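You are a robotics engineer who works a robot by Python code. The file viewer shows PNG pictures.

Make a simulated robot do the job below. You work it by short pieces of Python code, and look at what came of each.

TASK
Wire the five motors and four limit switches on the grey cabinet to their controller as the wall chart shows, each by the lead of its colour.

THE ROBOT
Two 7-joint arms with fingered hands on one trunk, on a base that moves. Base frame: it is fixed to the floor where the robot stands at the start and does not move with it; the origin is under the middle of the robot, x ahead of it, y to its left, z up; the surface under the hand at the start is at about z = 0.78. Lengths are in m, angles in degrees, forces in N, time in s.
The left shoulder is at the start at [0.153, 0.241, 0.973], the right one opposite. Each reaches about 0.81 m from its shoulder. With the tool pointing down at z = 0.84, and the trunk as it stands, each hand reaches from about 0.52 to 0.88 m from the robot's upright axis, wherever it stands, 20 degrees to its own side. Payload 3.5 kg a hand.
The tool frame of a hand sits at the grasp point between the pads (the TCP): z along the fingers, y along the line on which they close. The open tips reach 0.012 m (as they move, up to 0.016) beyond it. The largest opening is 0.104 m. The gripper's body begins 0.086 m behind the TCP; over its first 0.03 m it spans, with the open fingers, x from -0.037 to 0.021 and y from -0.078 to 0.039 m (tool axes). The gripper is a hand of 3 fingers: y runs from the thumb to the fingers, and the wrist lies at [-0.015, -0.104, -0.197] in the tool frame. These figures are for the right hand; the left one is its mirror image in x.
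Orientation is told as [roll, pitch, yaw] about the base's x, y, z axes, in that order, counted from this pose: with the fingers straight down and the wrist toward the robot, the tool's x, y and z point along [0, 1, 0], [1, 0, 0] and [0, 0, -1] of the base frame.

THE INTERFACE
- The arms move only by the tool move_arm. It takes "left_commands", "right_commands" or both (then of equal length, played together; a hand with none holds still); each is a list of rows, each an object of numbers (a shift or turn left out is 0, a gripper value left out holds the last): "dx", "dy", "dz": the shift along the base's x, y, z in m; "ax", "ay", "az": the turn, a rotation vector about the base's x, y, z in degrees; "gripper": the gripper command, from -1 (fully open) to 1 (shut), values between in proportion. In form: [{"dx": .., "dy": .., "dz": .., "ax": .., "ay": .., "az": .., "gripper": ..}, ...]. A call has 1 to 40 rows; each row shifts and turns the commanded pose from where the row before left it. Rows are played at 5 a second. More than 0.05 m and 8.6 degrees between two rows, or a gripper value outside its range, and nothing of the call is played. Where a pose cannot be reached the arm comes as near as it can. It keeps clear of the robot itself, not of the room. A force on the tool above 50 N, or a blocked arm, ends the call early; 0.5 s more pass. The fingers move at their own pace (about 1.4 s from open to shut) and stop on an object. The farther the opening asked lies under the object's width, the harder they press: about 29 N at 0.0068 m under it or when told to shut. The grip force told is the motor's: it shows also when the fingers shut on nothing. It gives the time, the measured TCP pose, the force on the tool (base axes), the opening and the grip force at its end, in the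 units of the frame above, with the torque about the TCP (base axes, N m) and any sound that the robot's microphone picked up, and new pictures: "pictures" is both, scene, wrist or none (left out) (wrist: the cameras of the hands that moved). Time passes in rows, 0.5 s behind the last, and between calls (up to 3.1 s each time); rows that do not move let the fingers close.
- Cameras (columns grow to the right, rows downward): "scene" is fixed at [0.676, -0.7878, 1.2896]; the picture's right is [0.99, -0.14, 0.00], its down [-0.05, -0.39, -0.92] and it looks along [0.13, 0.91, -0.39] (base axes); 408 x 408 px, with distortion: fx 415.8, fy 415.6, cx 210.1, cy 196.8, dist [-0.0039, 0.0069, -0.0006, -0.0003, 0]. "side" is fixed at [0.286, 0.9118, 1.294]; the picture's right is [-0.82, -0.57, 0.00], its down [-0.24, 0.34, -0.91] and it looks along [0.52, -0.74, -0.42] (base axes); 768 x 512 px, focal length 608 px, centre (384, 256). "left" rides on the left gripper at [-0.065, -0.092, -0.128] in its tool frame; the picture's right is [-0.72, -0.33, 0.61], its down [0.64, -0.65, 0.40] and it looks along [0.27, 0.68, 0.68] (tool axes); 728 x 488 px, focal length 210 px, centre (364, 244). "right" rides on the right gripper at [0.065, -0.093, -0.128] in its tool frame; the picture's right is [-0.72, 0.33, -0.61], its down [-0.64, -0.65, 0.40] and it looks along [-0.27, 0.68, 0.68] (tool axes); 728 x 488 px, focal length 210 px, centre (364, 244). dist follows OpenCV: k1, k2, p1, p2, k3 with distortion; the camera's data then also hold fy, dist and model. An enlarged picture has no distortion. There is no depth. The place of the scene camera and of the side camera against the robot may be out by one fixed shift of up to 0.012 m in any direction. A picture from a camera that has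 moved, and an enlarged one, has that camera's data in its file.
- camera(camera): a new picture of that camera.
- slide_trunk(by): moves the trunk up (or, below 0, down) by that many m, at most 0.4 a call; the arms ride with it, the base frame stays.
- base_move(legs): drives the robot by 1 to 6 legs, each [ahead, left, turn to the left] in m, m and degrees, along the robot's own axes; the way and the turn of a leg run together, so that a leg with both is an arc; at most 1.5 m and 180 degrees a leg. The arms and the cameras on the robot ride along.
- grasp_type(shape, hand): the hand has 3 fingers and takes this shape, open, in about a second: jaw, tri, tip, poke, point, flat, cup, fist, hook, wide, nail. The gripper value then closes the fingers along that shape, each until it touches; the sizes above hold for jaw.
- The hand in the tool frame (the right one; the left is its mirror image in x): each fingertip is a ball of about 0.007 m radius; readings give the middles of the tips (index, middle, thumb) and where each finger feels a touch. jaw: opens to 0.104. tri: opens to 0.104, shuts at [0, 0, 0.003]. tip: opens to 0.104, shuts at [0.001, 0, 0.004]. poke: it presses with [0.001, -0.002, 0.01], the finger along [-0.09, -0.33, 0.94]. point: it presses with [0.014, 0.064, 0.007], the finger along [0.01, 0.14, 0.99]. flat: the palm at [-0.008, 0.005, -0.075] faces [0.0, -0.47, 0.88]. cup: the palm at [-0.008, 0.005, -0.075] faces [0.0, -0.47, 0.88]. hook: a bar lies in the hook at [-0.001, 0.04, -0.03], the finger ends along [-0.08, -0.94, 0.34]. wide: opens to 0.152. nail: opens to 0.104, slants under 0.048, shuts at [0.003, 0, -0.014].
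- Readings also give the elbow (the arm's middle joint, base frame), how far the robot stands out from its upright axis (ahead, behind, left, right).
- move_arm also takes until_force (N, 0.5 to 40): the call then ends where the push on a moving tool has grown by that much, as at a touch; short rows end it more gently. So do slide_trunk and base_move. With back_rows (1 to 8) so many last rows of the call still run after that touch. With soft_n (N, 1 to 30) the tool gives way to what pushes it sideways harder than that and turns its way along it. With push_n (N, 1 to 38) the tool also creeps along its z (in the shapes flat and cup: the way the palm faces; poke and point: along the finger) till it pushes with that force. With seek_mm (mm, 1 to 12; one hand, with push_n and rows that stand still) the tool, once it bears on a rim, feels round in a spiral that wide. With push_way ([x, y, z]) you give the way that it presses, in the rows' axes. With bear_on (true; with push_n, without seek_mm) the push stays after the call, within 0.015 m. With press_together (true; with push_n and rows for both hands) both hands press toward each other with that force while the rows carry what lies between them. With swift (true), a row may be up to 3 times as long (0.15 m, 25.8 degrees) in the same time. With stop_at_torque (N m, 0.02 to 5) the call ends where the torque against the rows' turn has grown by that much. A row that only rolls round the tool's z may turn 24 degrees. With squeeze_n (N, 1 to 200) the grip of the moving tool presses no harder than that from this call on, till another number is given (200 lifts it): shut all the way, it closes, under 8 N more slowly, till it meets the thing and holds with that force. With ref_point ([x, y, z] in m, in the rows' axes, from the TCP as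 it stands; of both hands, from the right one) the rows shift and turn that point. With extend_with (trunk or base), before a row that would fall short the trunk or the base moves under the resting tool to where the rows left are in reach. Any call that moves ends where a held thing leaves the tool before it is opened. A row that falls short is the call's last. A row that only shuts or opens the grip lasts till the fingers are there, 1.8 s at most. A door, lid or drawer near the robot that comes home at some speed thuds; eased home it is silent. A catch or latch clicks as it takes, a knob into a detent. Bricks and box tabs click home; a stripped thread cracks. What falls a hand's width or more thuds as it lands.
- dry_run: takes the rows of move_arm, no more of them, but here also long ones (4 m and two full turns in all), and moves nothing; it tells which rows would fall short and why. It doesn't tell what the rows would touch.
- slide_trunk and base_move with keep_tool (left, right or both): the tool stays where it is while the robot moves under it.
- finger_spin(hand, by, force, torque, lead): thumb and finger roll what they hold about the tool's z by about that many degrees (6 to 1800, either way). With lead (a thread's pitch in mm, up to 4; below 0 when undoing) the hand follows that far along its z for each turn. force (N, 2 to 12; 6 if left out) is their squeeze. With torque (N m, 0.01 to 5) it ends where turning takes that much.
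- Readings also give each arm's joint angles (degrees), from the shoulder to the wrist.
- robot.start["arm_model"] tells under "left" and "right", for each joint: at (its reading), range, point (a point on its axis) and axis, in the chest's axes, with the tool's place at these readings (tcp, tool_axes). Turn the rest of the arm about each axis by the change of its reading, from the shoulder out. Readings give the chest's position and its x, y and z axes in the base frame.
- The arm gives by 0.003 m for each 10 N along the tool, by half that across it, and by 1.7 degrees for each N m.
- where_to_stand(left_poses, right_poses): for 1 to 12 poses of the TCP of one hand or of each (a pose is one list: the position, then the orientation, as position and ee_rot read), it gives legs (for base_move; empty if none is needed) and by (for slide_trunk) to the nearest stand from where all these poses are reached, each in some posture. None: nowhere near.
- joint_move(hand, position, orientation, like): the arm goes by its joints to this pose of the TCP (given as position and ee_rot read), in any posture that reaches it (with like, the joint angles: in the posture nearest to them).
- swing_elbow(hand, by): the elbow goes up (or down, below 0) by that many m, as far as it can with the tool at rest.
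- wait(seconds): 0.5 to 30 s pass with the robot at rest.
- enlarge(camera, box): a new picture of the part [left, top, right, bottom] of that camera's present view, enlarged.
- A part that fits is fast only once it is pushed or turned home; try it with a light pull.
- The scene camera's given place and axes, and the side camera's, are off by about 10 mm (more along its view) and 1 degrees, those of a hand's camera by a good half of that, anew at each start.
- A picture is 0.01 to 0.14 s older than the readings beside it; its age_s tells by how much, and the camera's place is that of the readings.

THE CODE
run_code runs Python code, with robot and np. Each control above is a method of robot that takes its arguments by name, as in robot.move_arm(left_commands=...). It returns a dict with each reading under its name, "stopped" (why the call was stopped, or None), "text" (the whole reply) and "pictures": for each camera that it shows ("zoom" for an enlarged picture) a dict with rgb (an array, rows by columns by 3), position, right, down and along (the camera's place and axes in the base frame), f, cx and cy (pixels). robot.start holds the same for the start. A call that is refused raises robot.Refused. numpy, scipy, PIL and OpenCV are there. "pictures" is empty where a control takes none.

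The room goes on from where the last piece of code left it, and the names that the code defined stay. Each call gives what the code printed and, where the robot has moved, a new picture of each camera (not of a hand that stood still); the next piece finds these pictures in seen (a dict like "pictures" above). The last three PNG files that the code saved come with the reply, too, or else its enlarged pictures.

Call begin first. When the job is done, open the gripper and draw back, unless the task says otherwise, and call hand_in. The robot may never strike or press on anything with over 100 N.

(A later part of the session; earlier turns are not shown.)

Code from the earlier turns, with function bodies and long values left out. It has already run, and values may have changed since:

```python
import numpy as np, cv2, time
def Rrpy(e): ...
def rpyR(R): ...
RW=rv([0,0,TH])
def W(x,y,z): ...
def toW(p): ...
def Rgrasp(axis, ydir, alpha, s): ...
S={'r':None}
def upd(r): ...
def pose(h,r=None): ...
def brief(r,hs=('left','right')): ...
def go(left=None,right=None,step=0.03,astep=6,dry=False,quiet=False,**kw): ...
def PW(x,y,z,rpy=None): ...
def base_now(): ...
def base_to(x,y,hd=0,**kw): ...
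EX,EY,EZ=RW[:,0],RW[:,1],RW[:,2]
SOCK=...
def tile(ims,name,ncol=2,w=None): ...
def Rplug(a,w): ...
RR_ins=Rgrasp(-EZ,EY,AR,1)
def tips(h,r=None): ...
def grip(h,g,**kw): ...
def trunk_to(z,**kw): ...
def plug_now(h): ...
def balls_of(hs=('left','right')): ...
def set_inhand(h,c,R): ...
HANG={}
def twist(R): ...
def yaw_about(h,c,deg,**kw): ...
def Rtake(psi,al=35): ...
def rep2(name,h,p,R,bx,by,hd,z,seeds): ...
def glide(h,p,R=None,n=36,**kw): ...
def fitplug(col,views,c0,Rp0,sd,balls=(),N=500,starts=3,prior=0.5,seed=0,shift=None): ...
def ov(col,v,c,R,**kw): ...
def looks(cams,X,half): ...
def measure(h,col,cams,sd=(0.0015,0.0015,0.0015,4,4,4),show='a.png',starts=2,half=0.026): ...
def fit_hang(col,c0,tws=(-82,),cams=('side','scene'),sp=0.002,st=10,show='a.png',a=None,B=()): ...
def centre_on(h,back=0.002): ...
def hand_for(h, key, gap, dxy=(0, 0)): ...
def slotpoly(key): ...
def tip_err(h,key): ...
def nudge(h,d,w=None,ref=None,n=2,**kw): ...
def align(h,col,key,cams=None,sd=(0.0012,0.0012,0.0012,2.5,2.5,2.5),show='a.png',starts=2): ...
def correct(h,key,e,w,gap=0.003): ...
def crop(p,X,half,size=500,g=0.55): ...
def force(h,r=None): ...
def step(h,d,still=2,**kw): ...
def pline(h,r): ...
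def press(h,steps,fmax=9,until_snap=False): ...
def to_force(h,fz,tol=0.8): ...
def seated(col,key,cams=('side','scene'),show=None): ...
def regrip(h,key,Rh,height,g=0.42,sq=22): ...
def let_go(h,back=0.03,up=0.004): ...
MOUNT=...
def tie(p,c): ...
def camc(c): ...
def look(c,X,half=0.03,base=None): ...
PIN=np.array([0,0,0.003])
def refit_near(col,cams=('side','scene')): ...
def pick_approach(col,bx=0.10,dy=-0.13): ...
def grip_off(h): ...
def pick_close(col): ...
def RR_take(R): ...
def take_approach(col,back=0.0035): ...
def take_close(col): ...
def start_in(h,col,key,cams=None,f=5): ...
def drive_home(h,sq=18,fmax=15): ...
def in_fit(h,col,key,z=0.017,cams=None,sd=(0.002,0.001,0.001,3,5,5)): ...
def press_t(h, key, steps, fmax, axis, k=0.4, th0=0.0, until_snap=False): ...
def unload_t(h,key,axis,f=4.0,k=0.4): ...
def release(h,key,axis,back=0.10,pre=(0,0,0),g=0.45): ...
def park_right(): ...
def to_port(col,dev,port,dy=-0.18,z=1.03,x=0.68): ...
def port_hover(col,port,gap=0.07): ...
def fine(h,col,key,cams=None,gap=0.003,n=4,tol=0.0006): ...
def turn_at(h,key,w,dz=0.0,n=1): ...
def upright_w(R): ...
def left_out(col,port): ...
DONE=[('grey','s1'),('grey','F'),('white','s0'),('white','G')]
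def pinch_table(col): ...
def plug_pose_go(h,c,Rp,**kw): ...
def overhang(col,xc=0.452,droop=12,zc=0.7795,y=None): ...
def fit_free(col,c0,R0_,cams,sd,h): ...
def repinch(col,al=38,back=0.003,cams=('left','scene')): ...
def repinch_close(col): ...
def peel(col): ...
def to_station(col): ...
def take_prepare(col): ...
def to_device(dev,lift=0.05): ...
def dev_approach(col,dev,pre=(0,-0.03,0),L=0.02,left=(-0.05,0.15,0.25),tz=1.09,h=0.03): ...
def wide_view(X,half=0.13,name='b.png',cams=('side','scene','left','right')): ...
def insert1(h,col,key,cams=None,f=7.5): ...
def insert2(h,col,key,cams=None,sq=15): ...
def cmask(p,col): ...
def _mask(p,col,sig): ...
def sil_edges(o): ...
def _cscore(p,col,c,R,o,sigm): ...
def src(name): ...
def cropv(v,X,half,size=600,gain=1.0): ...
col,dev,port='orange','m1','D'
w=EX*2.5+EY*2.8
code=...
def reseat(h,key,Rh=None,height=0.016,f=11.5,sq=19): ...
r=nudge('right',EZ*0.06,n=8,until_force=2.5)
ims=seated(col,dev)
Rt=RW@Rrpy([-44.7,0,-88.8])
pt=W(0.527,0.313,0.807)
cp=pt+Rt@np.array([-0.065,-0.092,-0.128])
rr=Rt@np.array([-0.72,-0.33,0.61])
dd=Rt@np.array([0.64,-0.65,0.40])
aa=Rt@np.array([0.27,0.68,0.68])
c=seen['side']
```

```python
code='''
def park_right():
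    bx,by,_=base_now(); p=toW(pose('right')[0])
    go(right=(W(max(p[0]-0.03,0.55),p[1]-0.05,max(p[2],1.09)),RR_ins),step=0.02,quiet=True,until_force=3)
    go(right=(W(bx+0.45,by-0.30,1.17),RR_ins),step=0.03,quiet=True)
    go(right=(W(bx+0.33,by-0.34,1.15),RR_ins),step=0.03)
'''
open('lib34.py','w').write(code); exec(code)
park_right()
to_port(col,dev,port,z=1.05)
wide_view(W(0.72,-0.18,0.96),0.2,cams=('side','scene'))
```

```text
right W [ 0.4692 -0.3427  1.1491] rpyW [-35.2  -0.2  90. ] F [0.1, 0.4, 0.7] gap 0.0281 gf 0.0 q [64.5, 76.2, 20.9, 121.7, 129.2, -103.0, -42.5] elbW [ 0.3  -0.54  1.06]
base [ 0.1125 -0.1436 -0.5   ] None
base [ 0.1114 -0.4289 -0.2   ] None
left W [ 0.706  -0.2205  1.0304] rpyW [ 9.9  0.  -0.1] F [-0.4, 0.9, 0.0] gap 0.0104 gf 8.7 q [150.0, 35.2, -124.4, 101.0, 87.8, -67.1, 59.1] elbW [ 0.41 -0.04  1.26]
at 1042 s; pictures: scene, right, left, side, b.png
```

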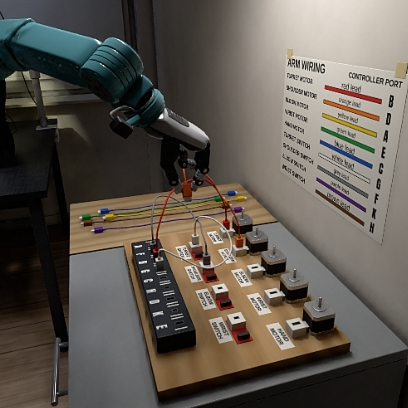

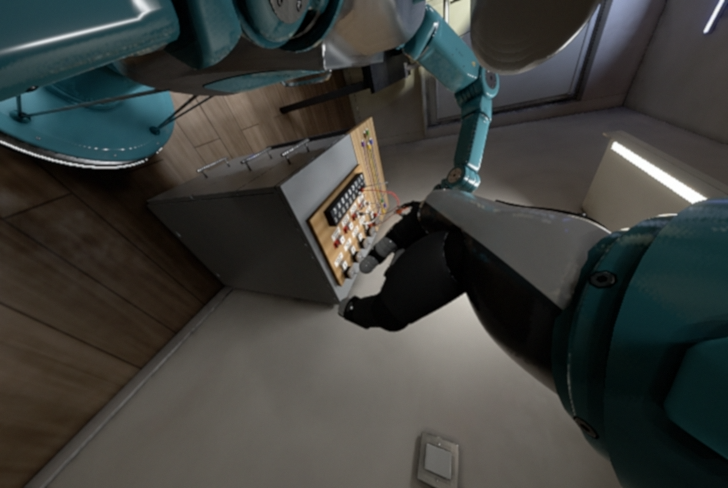

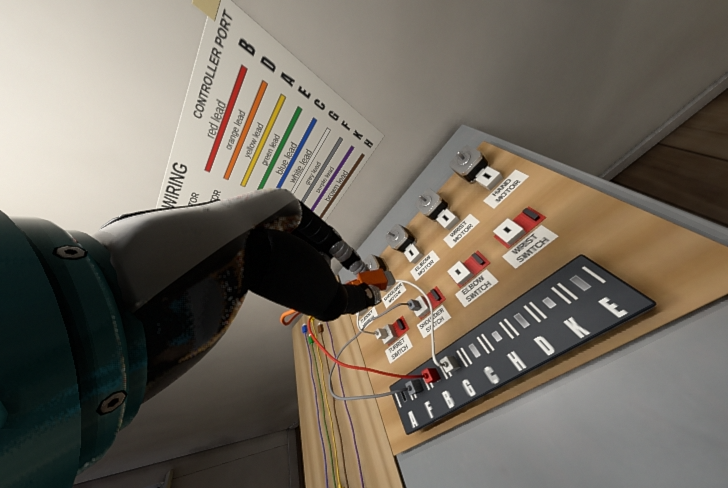

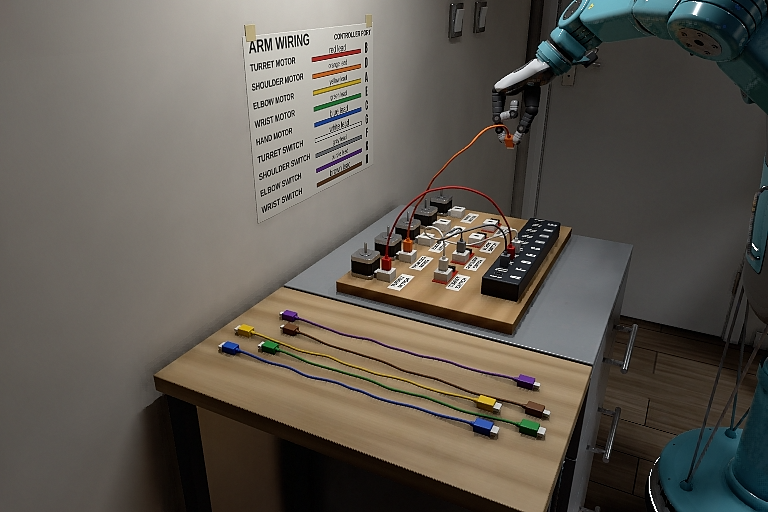

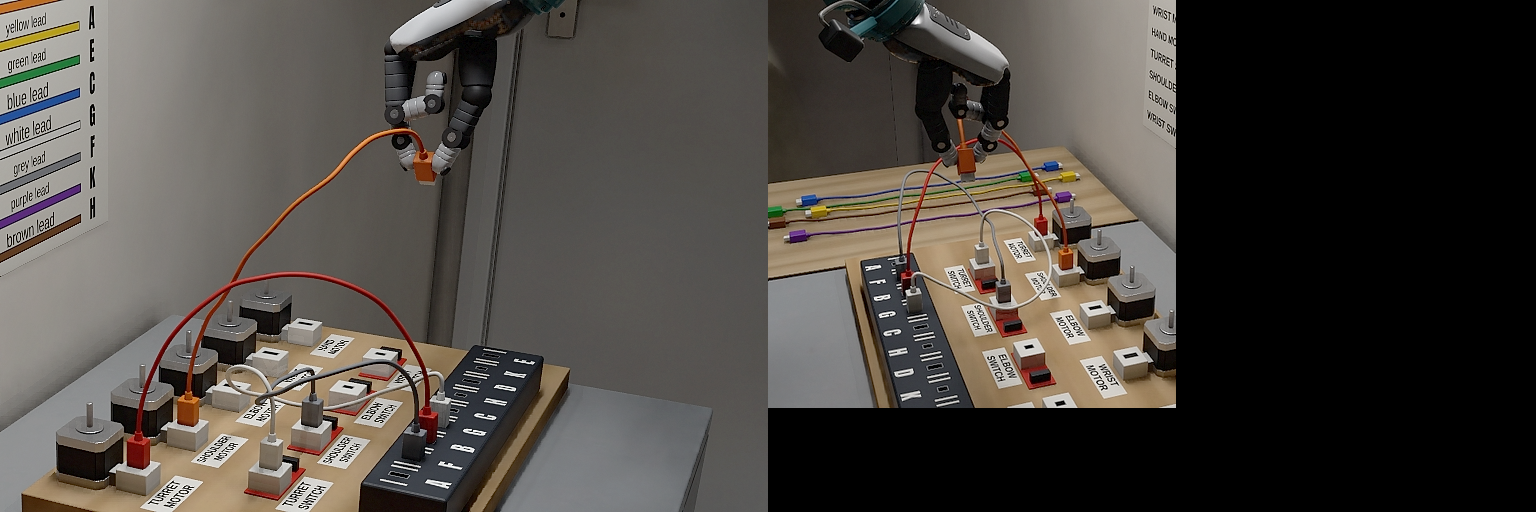

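```python
ims0=port_hover(col,port,gap=0.06)
go(left=hand_for('left',port,0.007),step=0.009)
ims=fine('left',col,port,cams=['left','side']); tile(ims0+ims,'a.png',3)
```

```text
left W [ 0.6569 -0.2601  0.9221] rpyW [36.1 -2.4 -0.9] F [0.0, 0.4, 0.6] gap 0.0104 gf 8.9 q [138.2, 15.6, -126.1, 112.9, 69.5, -86.7, 82.3] elbW [ 0.47 -0.13  1.23]
fit [151.7, 151.7] d [ 0.9  0.1 -0.2 -1.5 -7.8  0.5] alt [ 1.   0.3 -0.4 -1.3 -7.7  0.7] inhand mm [-3.5  0.5  6.8] alpha -43.8 ay -1.6 shifts {'side': [0.1, -0.2, 0.6], 'scene': [0.1, 0.0, 0.1]}
grip off [-4.  -0.4 -0.2]
left W [ 0.6592 -0.2635  0.87  ] rpyW [43.5 -1.8 -2.6] F [0.6, -0.2, -0.2] gap 0.0112 gf 9.2 q [125.1, 11.1, -126.8, 108.3, 60.4, -93.1, 82.4] elbW [ 0.5  -0.16  1.18]
align [119.5, 119.5] d [-0.3  0.2 -0.9  0.5  0.3 -2.1] alt [-0.3  0.2 -0.9  0.5  0.3 -2.1] {'left': (0.82, [-1.1, 0.8, -0.2])} 
   tip err mm [-0.72  0.11  7.55] rot fix [ 0.1 -1.9  0.6] inhand [-2.2 -0.4  7.8] tips [-0.0007, 0.0123, 0.0041] [0.0003, -0.0118, 0.003]
align [110.9, 110.0] d [-0.1  0.7  1.4  0.6  0.8  1.7] alt [-0.2  0.7  1.4 -0.5  0.2  1.1] {'left': (0.8, [-0.6, 0.6, 0.2])} 
   tip err mm [0.34 0.19 2.38] rot fix [-1.2  1.   0.7] inhand [-2.6 -0.3  7. ] tips [-0.0007, 0.0123, 0.0041] [0.0003, -0.0118, 0.003]
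at 1048 s; pictures: scene, left, side, a.png
```

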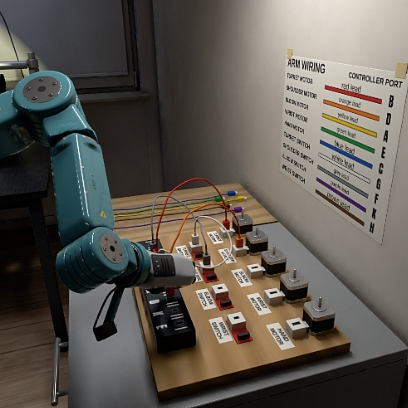

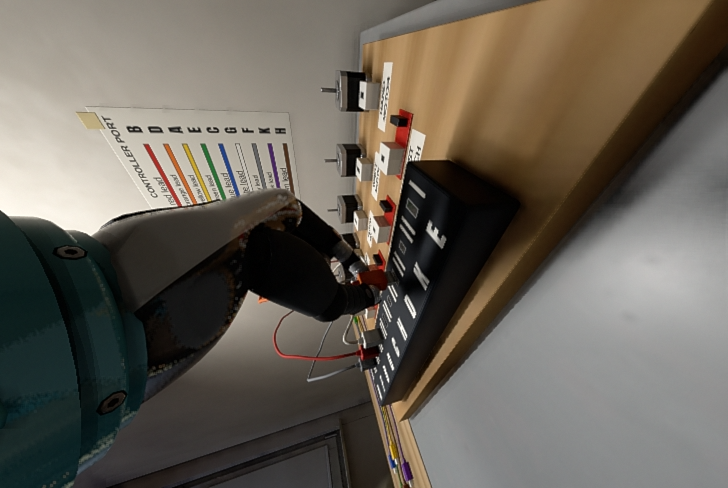

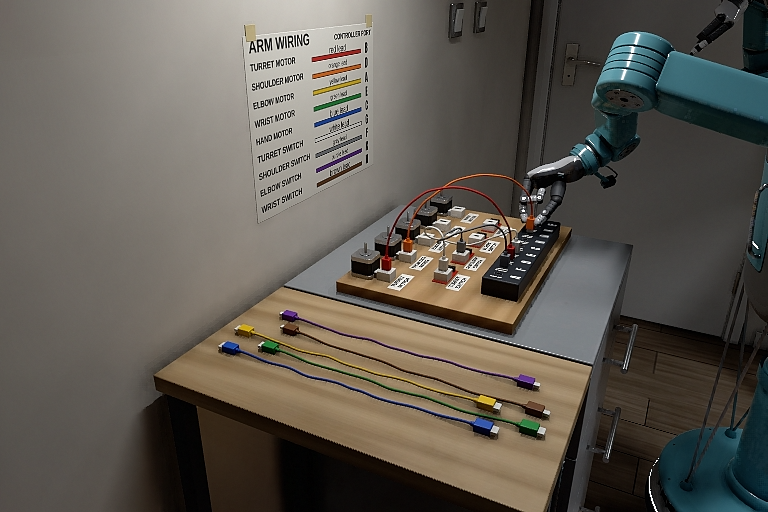

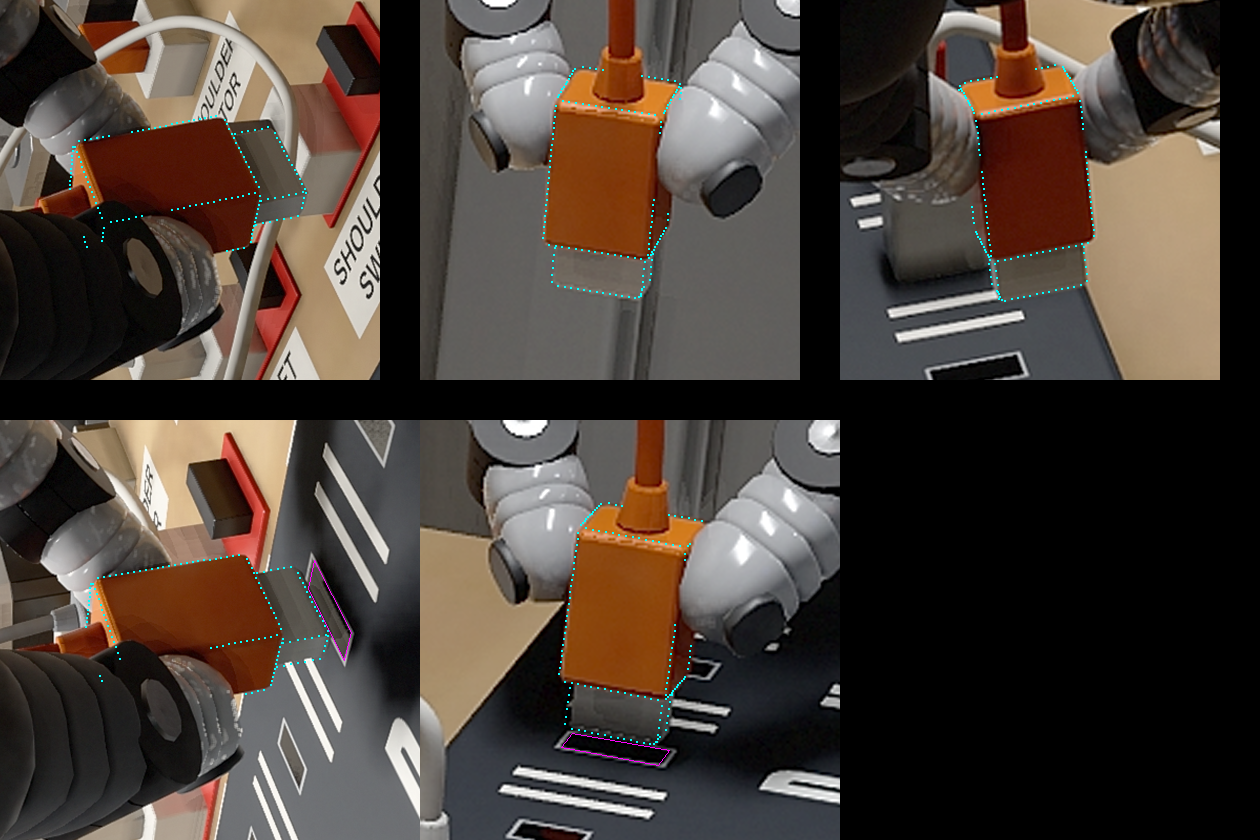

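```python
v=-EX*0.15-EY*0.35; S['lk']=float(np.linalg.norm(v)); S['lax']=v/S['lk']
e=insert1('left',col,port,cams=['left','side']); ims=list(S['ims'])
if e[2]<-2:
    e=insert2('left',col,port,cams=['left','side'],sq=17); ims+=S['ims']
tile(ims,'a.png',4,w=380); print(toW(tips('left')[[0,2]]-SOCK[port])*1e3)
```

```text
z 0.8625 F [0.1 0.  1. ] gf 9.1 gap 0.0107  
  z 0.861 F [-0.   0.3  2.7] gf 9.3 gap 0.0107  
  z 0.8614 F [0.5 0.4 4.6] gf 9.2 gap 0.0106  
  z 0.8606 F [0.1 0.1 6.4] gf 8.8 gap 0.0106  
  z 0.8601 F [-0.3  0.3  7.9] gf 9.2 gap 0.0105  
tip now mm [ 0.2  0.7 -2. ] centre [-0.5  0.6 16.8] axis [ 0.038  0.003 -0.999] twist -1.4 [112, 112]
left tips [[-0.0012, 0.0123, 0.0039], [0.0095, -0.0028, -0.0587], [0.0005, -0.0121, 0.0016]] gap 0.0115 gf 16.9 F [-0.4, 0.7, 8.5] {'left_touch': [[-0.0016, 0.008, 0.0042], None, [-0.0006, -0.0077, 0.0035]]}
  z 0.8551 F [-1.  -3.5  1. ] gf 16.8 gap 0.0077  
  z 0.8556 F [-1.3 -2.7  5.3] gf 17.6 gap 0.0075  
  z 0.8549 F [-0.8 -2.8  7.3] gf 17.6 gap 0.0078  
  z 0.8539 F [-0.2 -3.2  7.4] gf 16.8 gap 0.0078  
  z 0.849 F [-1.7 -2.4  4.4] gf 15.4 gap 0.0001  stopped in row 3 (left hand): the held thing left the tool; the commanded pose is now the measured one
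  z 0.8471 F [-1.   0.2  2.1] gf 17.5 gap 0.0001  
  z 0.8468 F [-1.8  0.6  4.7] gf 16.9 gap 0.0001  
  z 0.8478 F [-2.2  0.9  6.7] gf 16.6 gap 0.0001  
  z 0.8461 F [-3.1  0.5 11. ] gf 16.9 gap 0.0001  
heard []
tip now mm [ 2.4 -1.7 -2.9] centre [ 0.5 -0.4 15.9] axis [ 0.103 -0.068 -0.992] twist 3.0 [15, 15]
[[ 1.1948 -1.8205  5.234 ]
 [-5.6863  0.3853  9.1844]]
at 1062 s; pictures: scene, left, side, a.png
```

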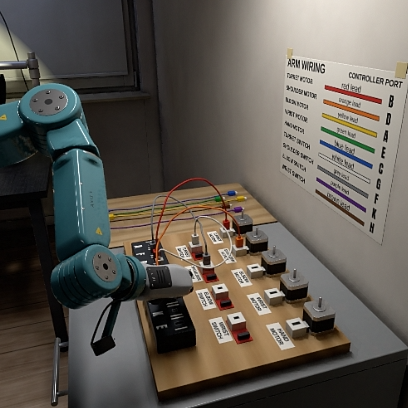

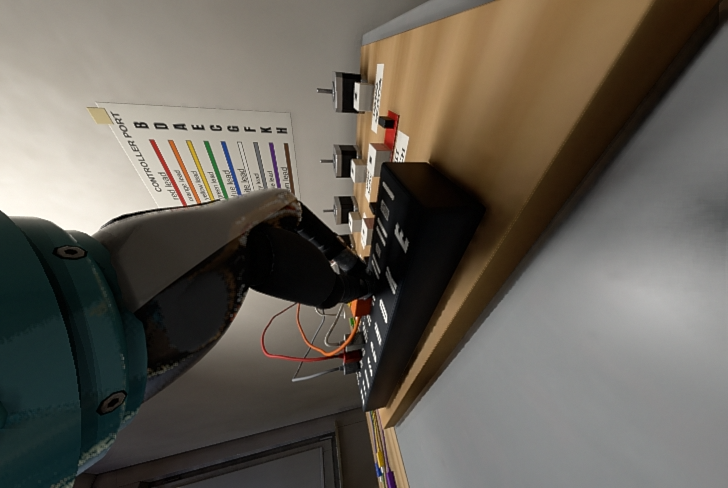

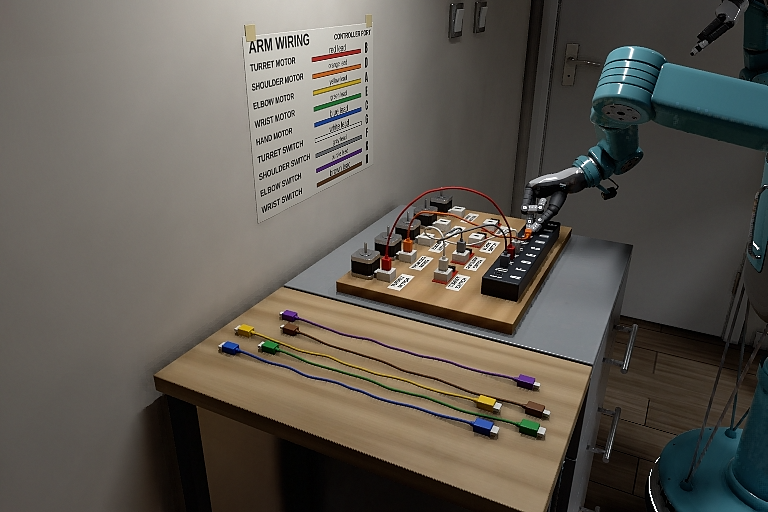

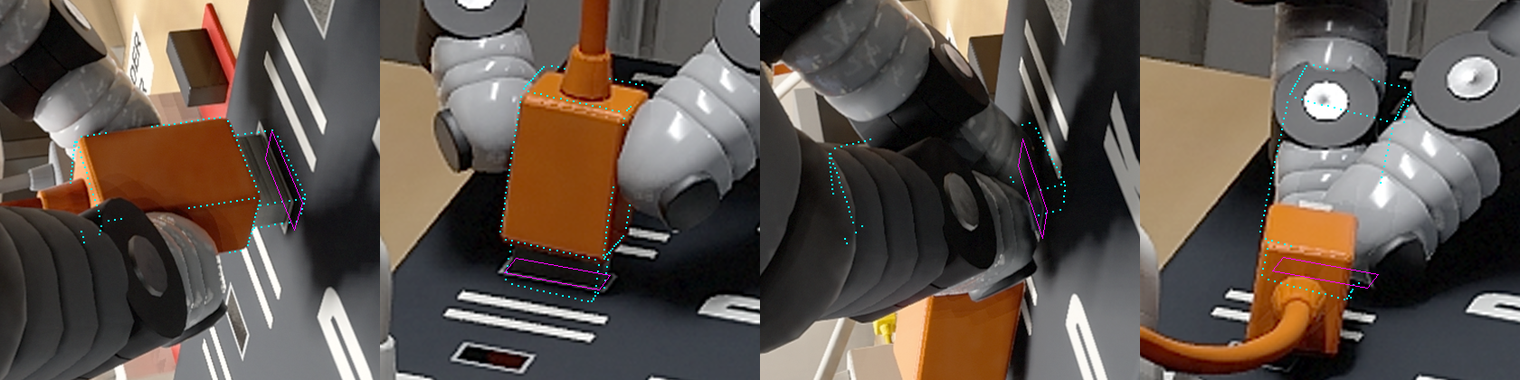

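```python
nudge('left',EZ*0.012-EY*0.003,n=4); nudge('left',EZ*0.03-EY*0.01,n=4)
grip('left',0.45,squeeze_n=8); upd(robot.wait(seconds=2)); brief(S['r'],['left'])
wide_view(W(0.665,-0.235,0.85),0.05,cams=('side','scene','left'))
```

```text
left tips [[0.0, 0.0204, 0.0042], [0.0092, -0.0037, -0.0468], [0.0001, -0.0217, 0.0028]] gap 0.0277 gf 0.1 F [-0.1, -0.4, -0.9] {}
left W [ 0.6575 -0.2745  0.8846] rpyW [43.1 -5.8 -2.5] F [0.0, 0.1, -0.1] gap 0.0277 gf 0.1 q [122.4, 12.3, -120.7, 109.9, 56.0, -100.7, 83.2] elbW [ 0.51 -0.15  1.16]
at 1068 s; pictures: scene, left, side, b.png
```

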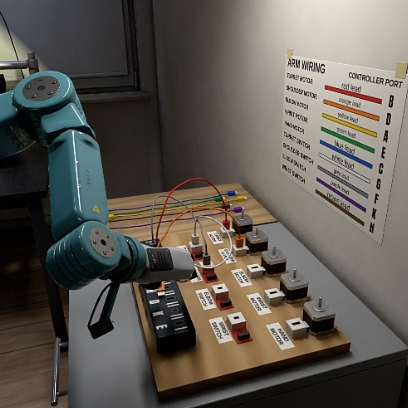

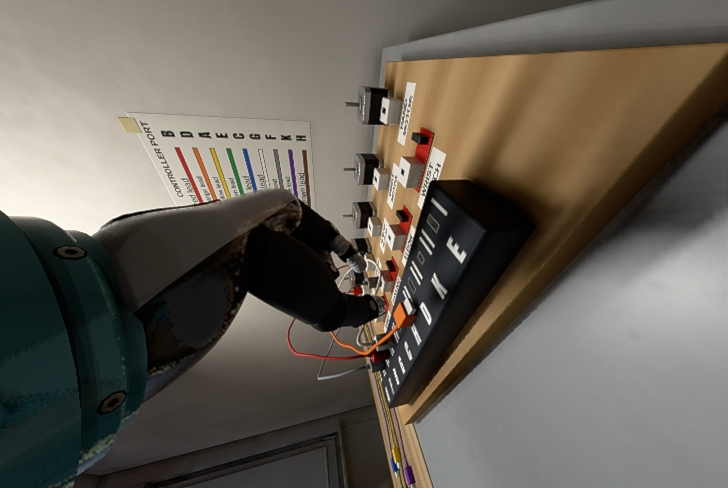

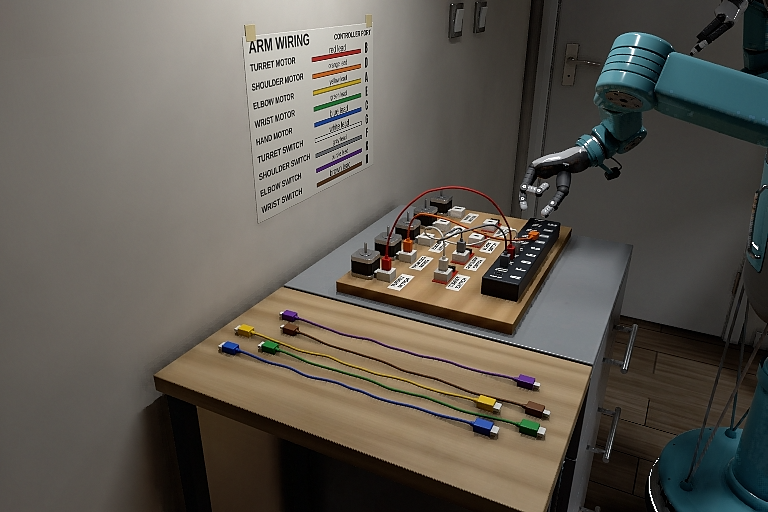

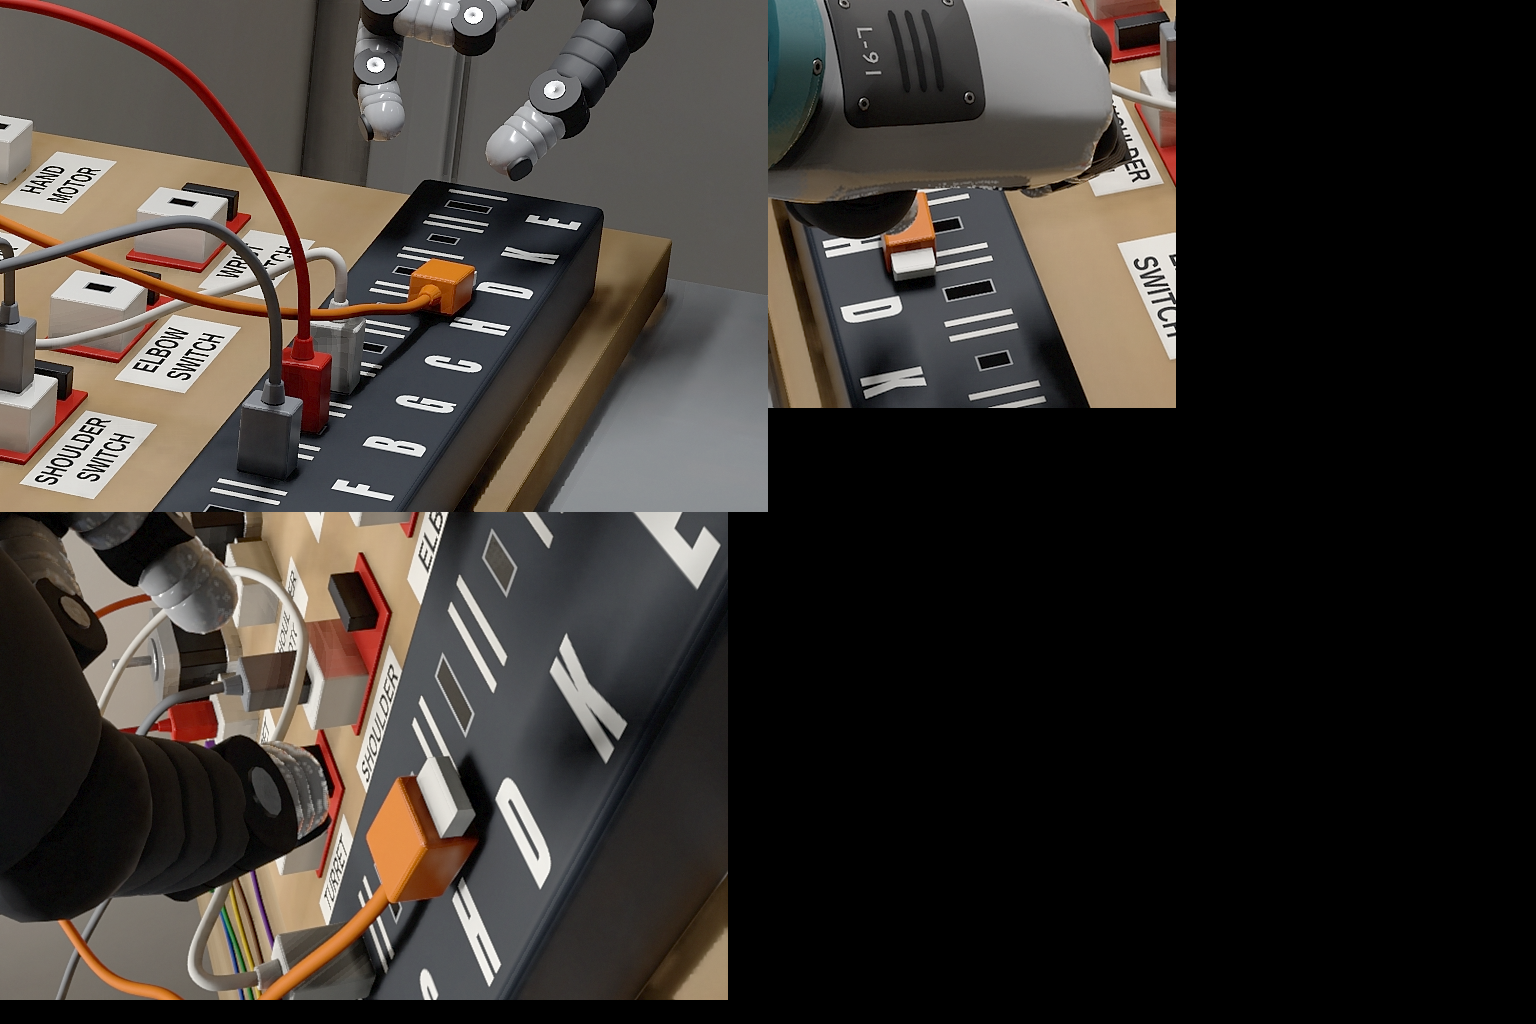

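```python
go(left=PW(0.63,-0.29,0.99,[20,0,0]),step=0.012,astep=4,quiet=True)
go(left=PW(0.62,-0.27,1.02,[-15,0,-10]),step=0.012,astep=4)
base_to(0.12,-0.38,keep_tool='left')
c0=W(0.645,-0.236,0.8428); a0=-EY*0.97-EX*0.24
vs=looks(['side','scene','left'],c0,0.03)
c,R,b=fitplug(col,vs,c0,Rplug(a0,np.cross(EZ,a0)),[0.004,0.004,0.0003,1,1,10],starts=3,prior=0.2,shift=[0.001 if v['cam'] in MOUNT else 0.0002 for v in vs])
print(toW(c),toW(R[:,0]),toW(R[:,1]),[round(x[0]) for x in b]); LIE=(c,R)
tile([ov(col,v,c,R) for v in vs],'a.png',3)
wide_view(W(0.70,-0.19,0.88),0.11,cams=('side','scene','left'))
print(src('RL_pick')); print(src('plug_pose_go')); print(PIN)
```

```text
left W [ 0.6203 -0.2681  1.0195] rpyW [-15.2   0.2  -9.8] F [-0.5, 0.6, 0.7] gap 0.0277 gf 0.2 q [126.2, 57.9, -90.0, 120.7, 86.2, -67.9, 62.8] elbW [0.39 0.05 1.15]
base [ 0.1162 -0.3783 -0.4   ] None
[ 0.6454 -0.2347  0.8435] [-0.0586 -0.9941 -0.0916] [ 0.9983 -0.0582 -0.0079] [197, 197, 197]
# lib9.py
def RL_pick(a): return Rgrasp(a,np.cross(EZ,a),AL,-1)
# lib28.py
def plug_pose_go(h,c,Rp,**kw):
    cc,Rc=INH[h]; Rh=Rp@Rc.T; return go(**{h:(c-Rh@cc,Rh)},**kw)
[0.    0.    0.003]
at 1075 s; pictures: scene, right, left, side, a.png, b.png
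```

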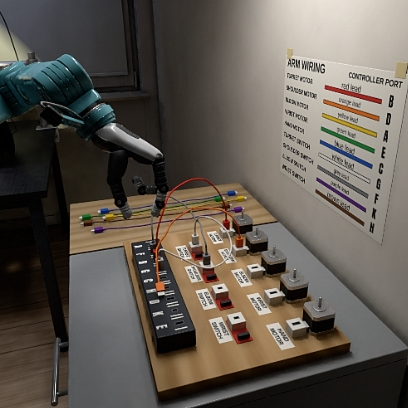

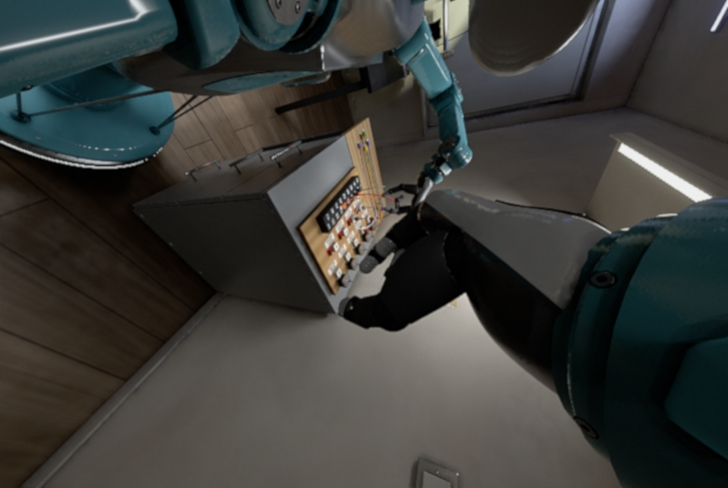

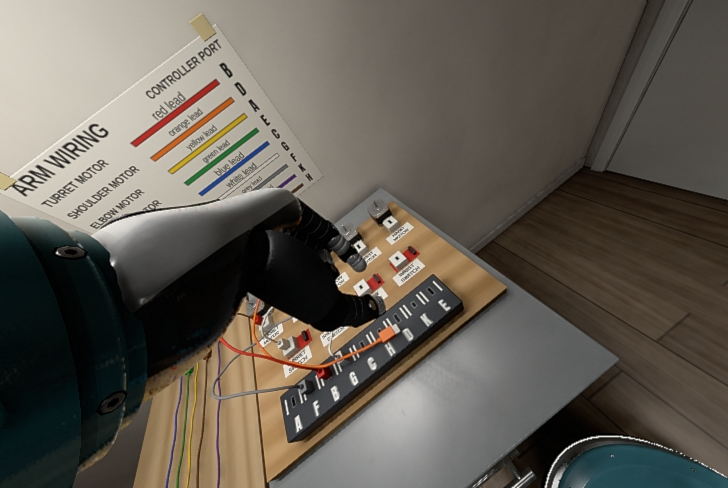

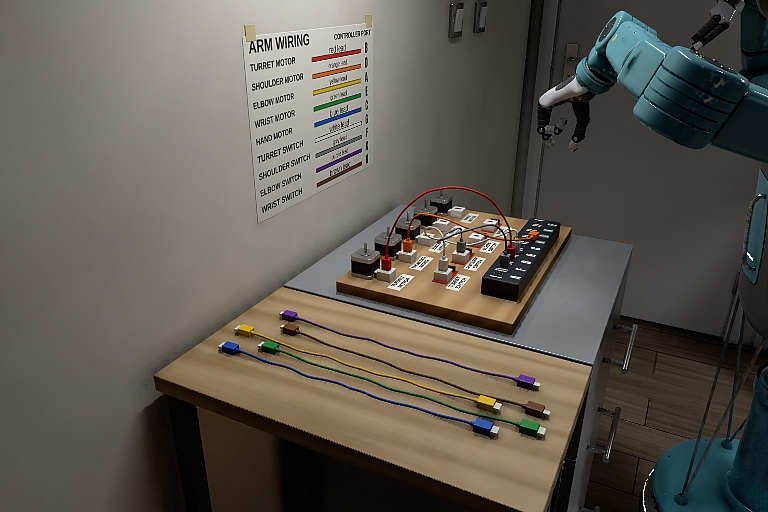

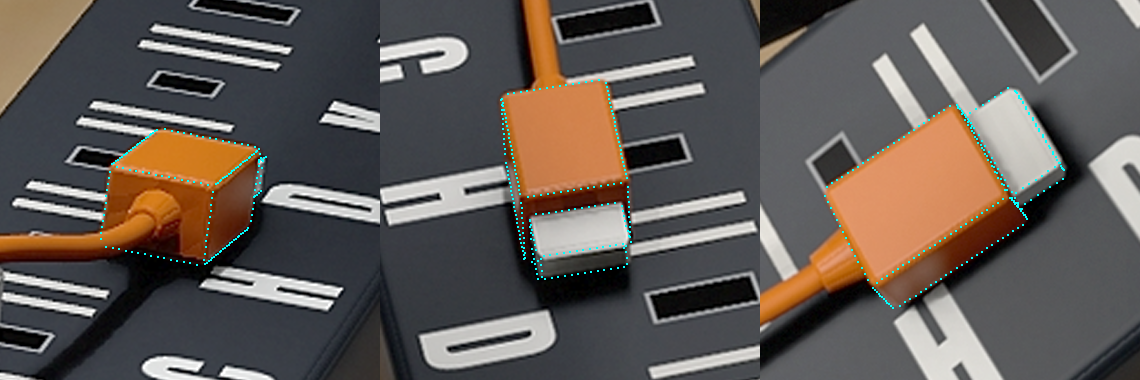

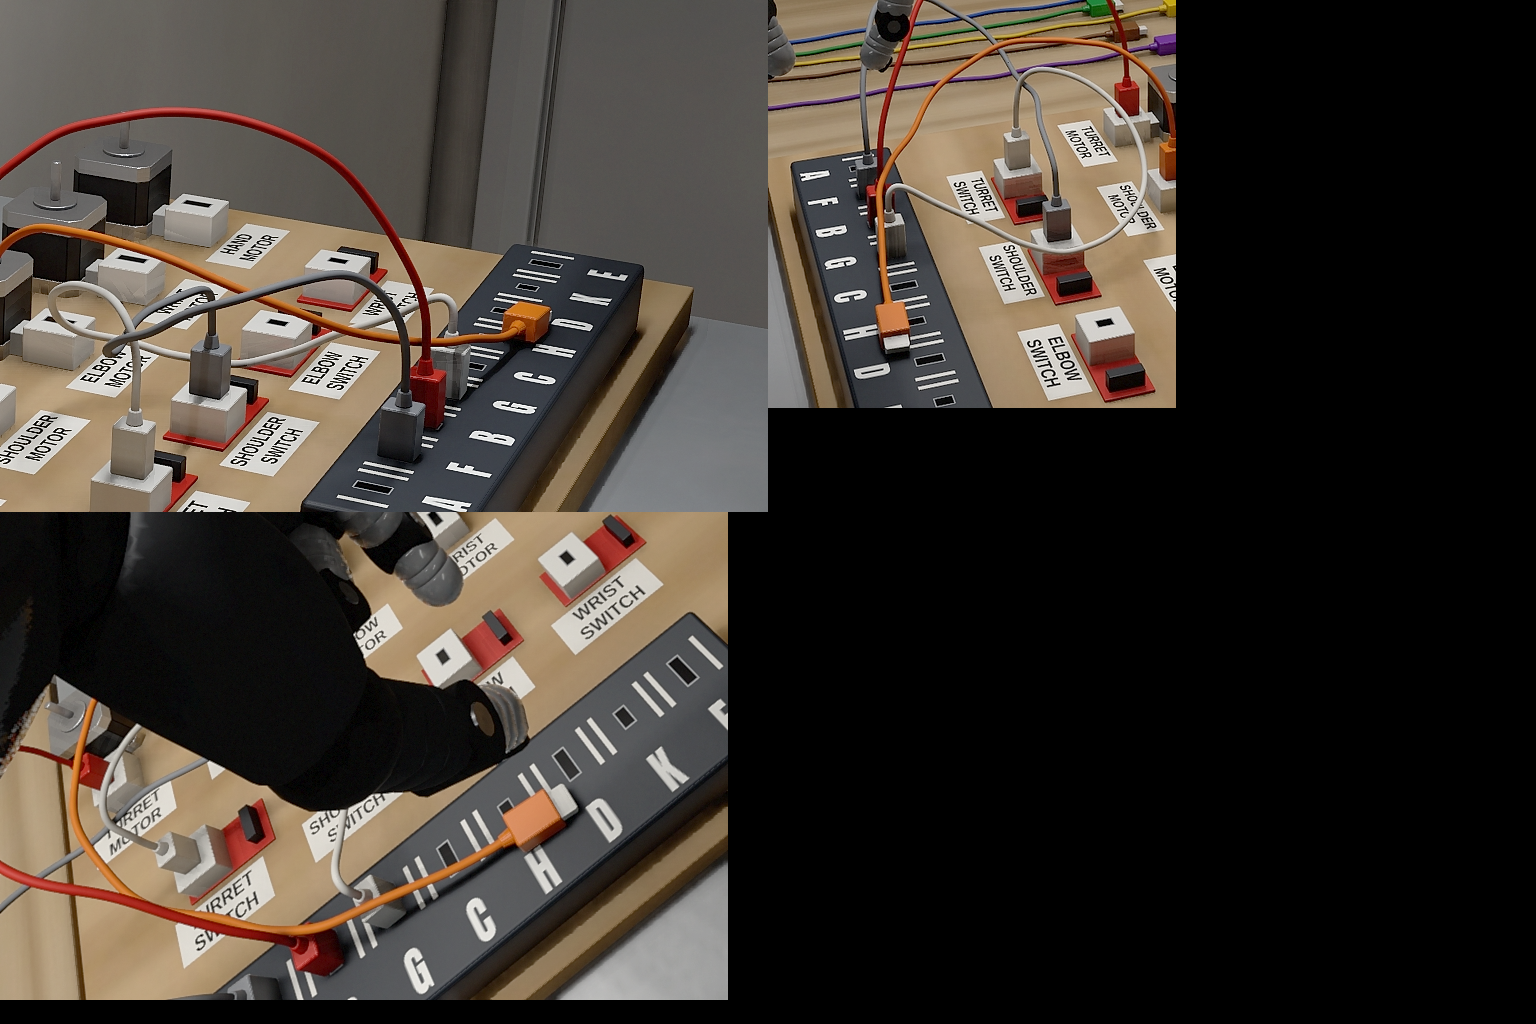

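```python
c,R=LIE
c,R,b=fitplug(col,vs,c,R,[0.001,0.001,0.001,4,5,3],starts=2,prior=0.2,shift=[0.001 if v['cam'] in MOUNT else 0.0002 for v in vs])
print(toW(c),toW(R[:,0]),toW(R[:,1]),[round(x[0]) for x in b]); LIE=(c,R)
ims=[ov(col,v,c,R) for v in vs]
Rh=Rgrasp(R[:,0],EX*1.0+EY*float(R[:,1]@EY),44,-1); print(rpyR(RW.T@Rh))
grip('left',0.57,squeeze_n=8)
tgt=c-R[:,0]*0.004; tgt[2]=0.8455
go(left=(tgt-Rh@PIN+EZ*0.10-EY*0.03,Rh),step=0.012,astep=4,quiet=True)
go(left=(tgt-Rh@PIN+EZ*0.02,Rh),step=0.008,until_force=2.5)
i2=fit_free(col,c,R,('left','side'),(0.001,0.001,0.001,2,3,2),'left')
e=HANG['c']-HANG['R'][:,0]*0.004-tips('left')[[0,2]].mean(0); print(np.round(toW(e)*1e3,1))
tile(ims+i2,'a.png',3)
```

```text
[ 0.6454 -0.2345  0.844 ] [-0.052  -0.99   -0.1313] [ 0.9986 -0.051  -0.0113] [205, 204]
[-38.4546   0.0116  -3.0076]
left tips [[-0.001, 0.0161, 0.0031], [0.0081, -0.0039, -0.0482], [0.0003, -0.0157, 0.0018]] gap 0.0226 gf 0.1 F [0.4, 0.4, -0.1] {}
left W [ 0.6472 -0.2303  0.8658] rpyW [-38.4   0.   -3.1] F [0.9, -0.3, -0.1] gap 0.0209 gf 0.1 q [98.9, 65.5, -98.3, 121.0, 60.2, -31.4, 80.0] elbW [0.38 0.12 1.06]
free [ 0.6457 -0.2342  0.8441] axis [-0.06 -0.99 -0.11] w [ 1.   -0.06  0.01] [109, 109] {'side': [-0.3, -0.0, -0.2]}
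[ -0.5   2.6 -18.8]
at 1082 s; pictures: scene, left, side, a.png
```

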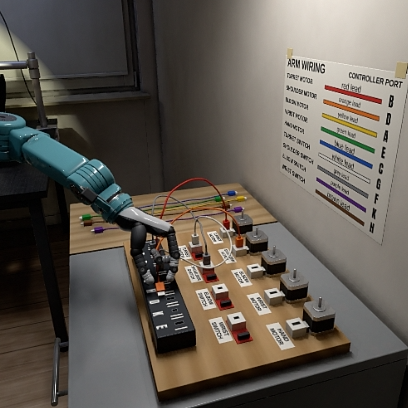

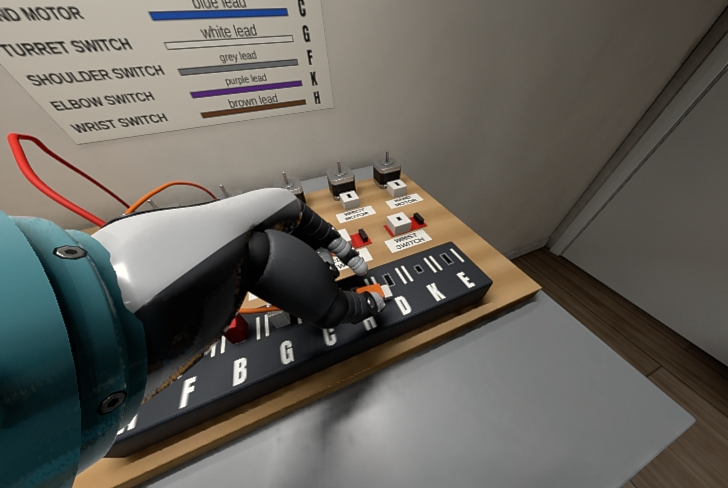

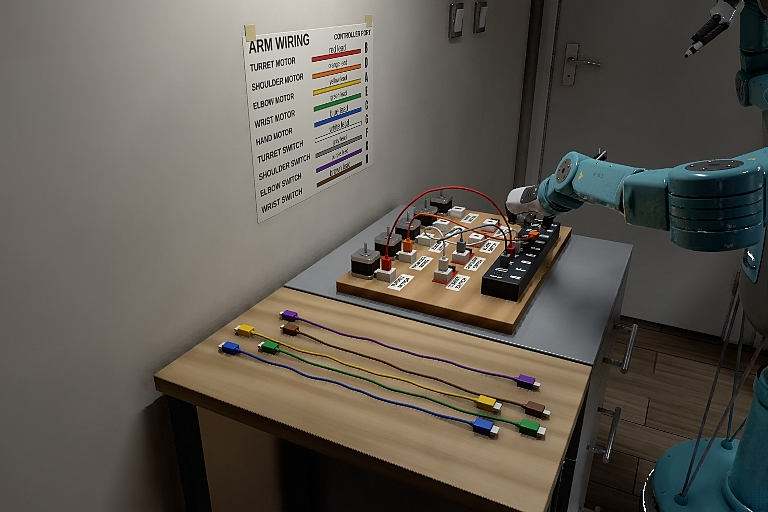

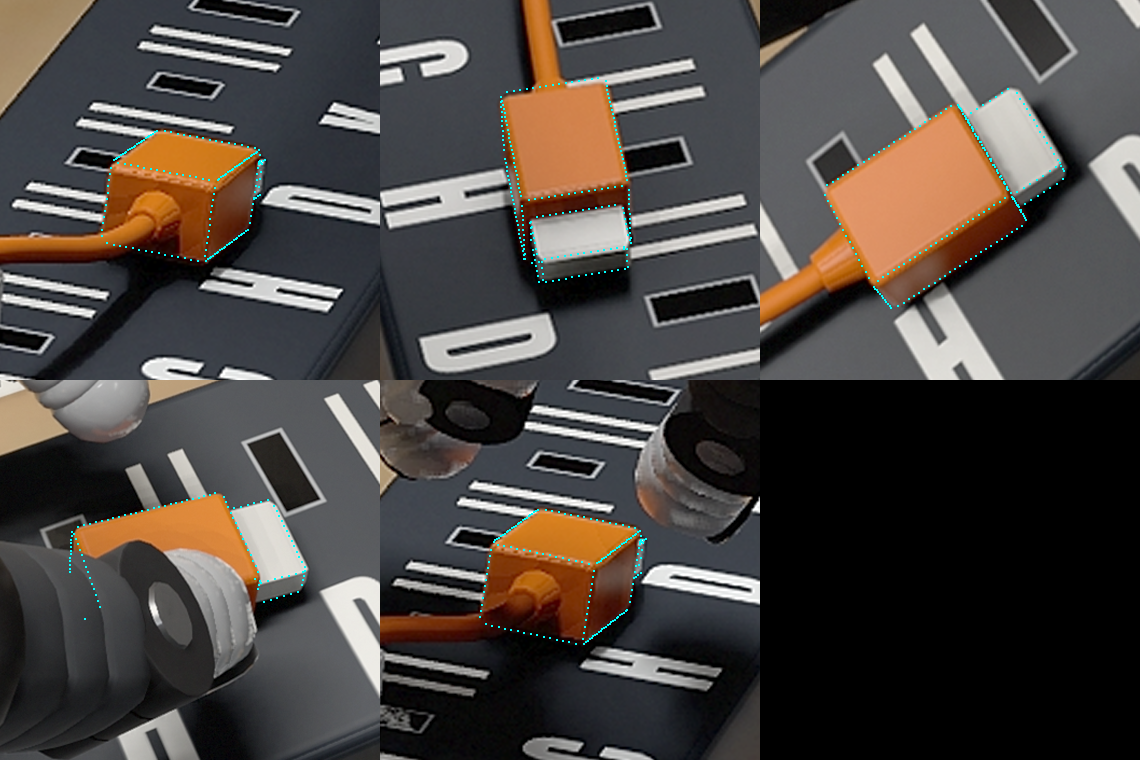

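```python
p,Rh=pose('left')
go(left=(p+RW@np.array([-0.0005,0.0015,-0.021]),Rh),step=0.004,until_force=2.5)
t=tips('left'); c,R=HANG['c'],HANG['R']; print('tips-plug',np.round((t[[0,2]]-c)@R*1e3,1),'z',t[[0,2],2],S['r'].get('left_touch'))
r=upd(robot.move_arm(left_commands=[{}]*4,push_n=3,push_way=[0,0,-1.]))
grip('left',1,squeeze_n=7); t=tips('left'); print('z',t[[0,2],2])
mid=t[[0,2]].mean(0); set_inhand('left',c+R[:,1]*((mid-c)@R[:,1]),R)
nudge('left',EZ*0.018,n=4)
ims=measure('left',col,['left','side','scene'],sd=(0.001,0.001,0.001,2,4,4),show='a.png'); print('grip off',grip_off('left')); print(toW(plug_now('left')[1][:,2]))
```

```text
left W [ 0.6454 -0.2292  0.8503] rpyW [-38.4   0.   -3.1] F [0.3, 0.4, 0.8] gap 0.0211 gf 0.1 q [96.1, 65.3, -98.2, 120.3, 56.9, -29.8, 81.2] elbW [0.38 0.13 1.06]
STOPPED stopped in row 6 (left hand): the force on the tool changed by as much as was asked; the commanded pose now lies on the row's line, as far along as the tool got
  OFF left [-0.0013 -0.0004  0.0055] 0.0
tips-plug [[ -2.1  17.8   3.2]
 [ -3.4 -20.1   3.7]] z [0.8476 0.8479] [None, None, [0.0064, -0.0212, 0.0112]]
left tips [[-0.0008, 0.012, 0.004], [0.0085, -0.0028, -0.0484], [-0.0011, -0.0131, 0.0034]] gap 0.0103 gf 7.0 F [-1.0, 0.6, 2.0] {'left_touch': [[-0.0011, 0.0067, 0.0035], None, [0.0008, -0.0102, 0.0058]]}
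z [0.8472 0.8479]
fit [165.7, 165.6] d [ 0.   0.9  0.5 -0.9 -0.6 -2.1] alt [ 0.   0.9  0.6 -0.9 -0.7 -2.1] inhand mm [-0.7  0.4  7.3] alpha -46.1 ay -2.3 shifts {'side': [-0.5, -0.2, 0.3], 'scene': [-0.4, -0.1, -0.2]}
grip off [-2.7 -0.7  2.3]
[ 0.0016 -0.0968  0.9953]
at 1088 s; pictures: scene, left, side, a.png
```

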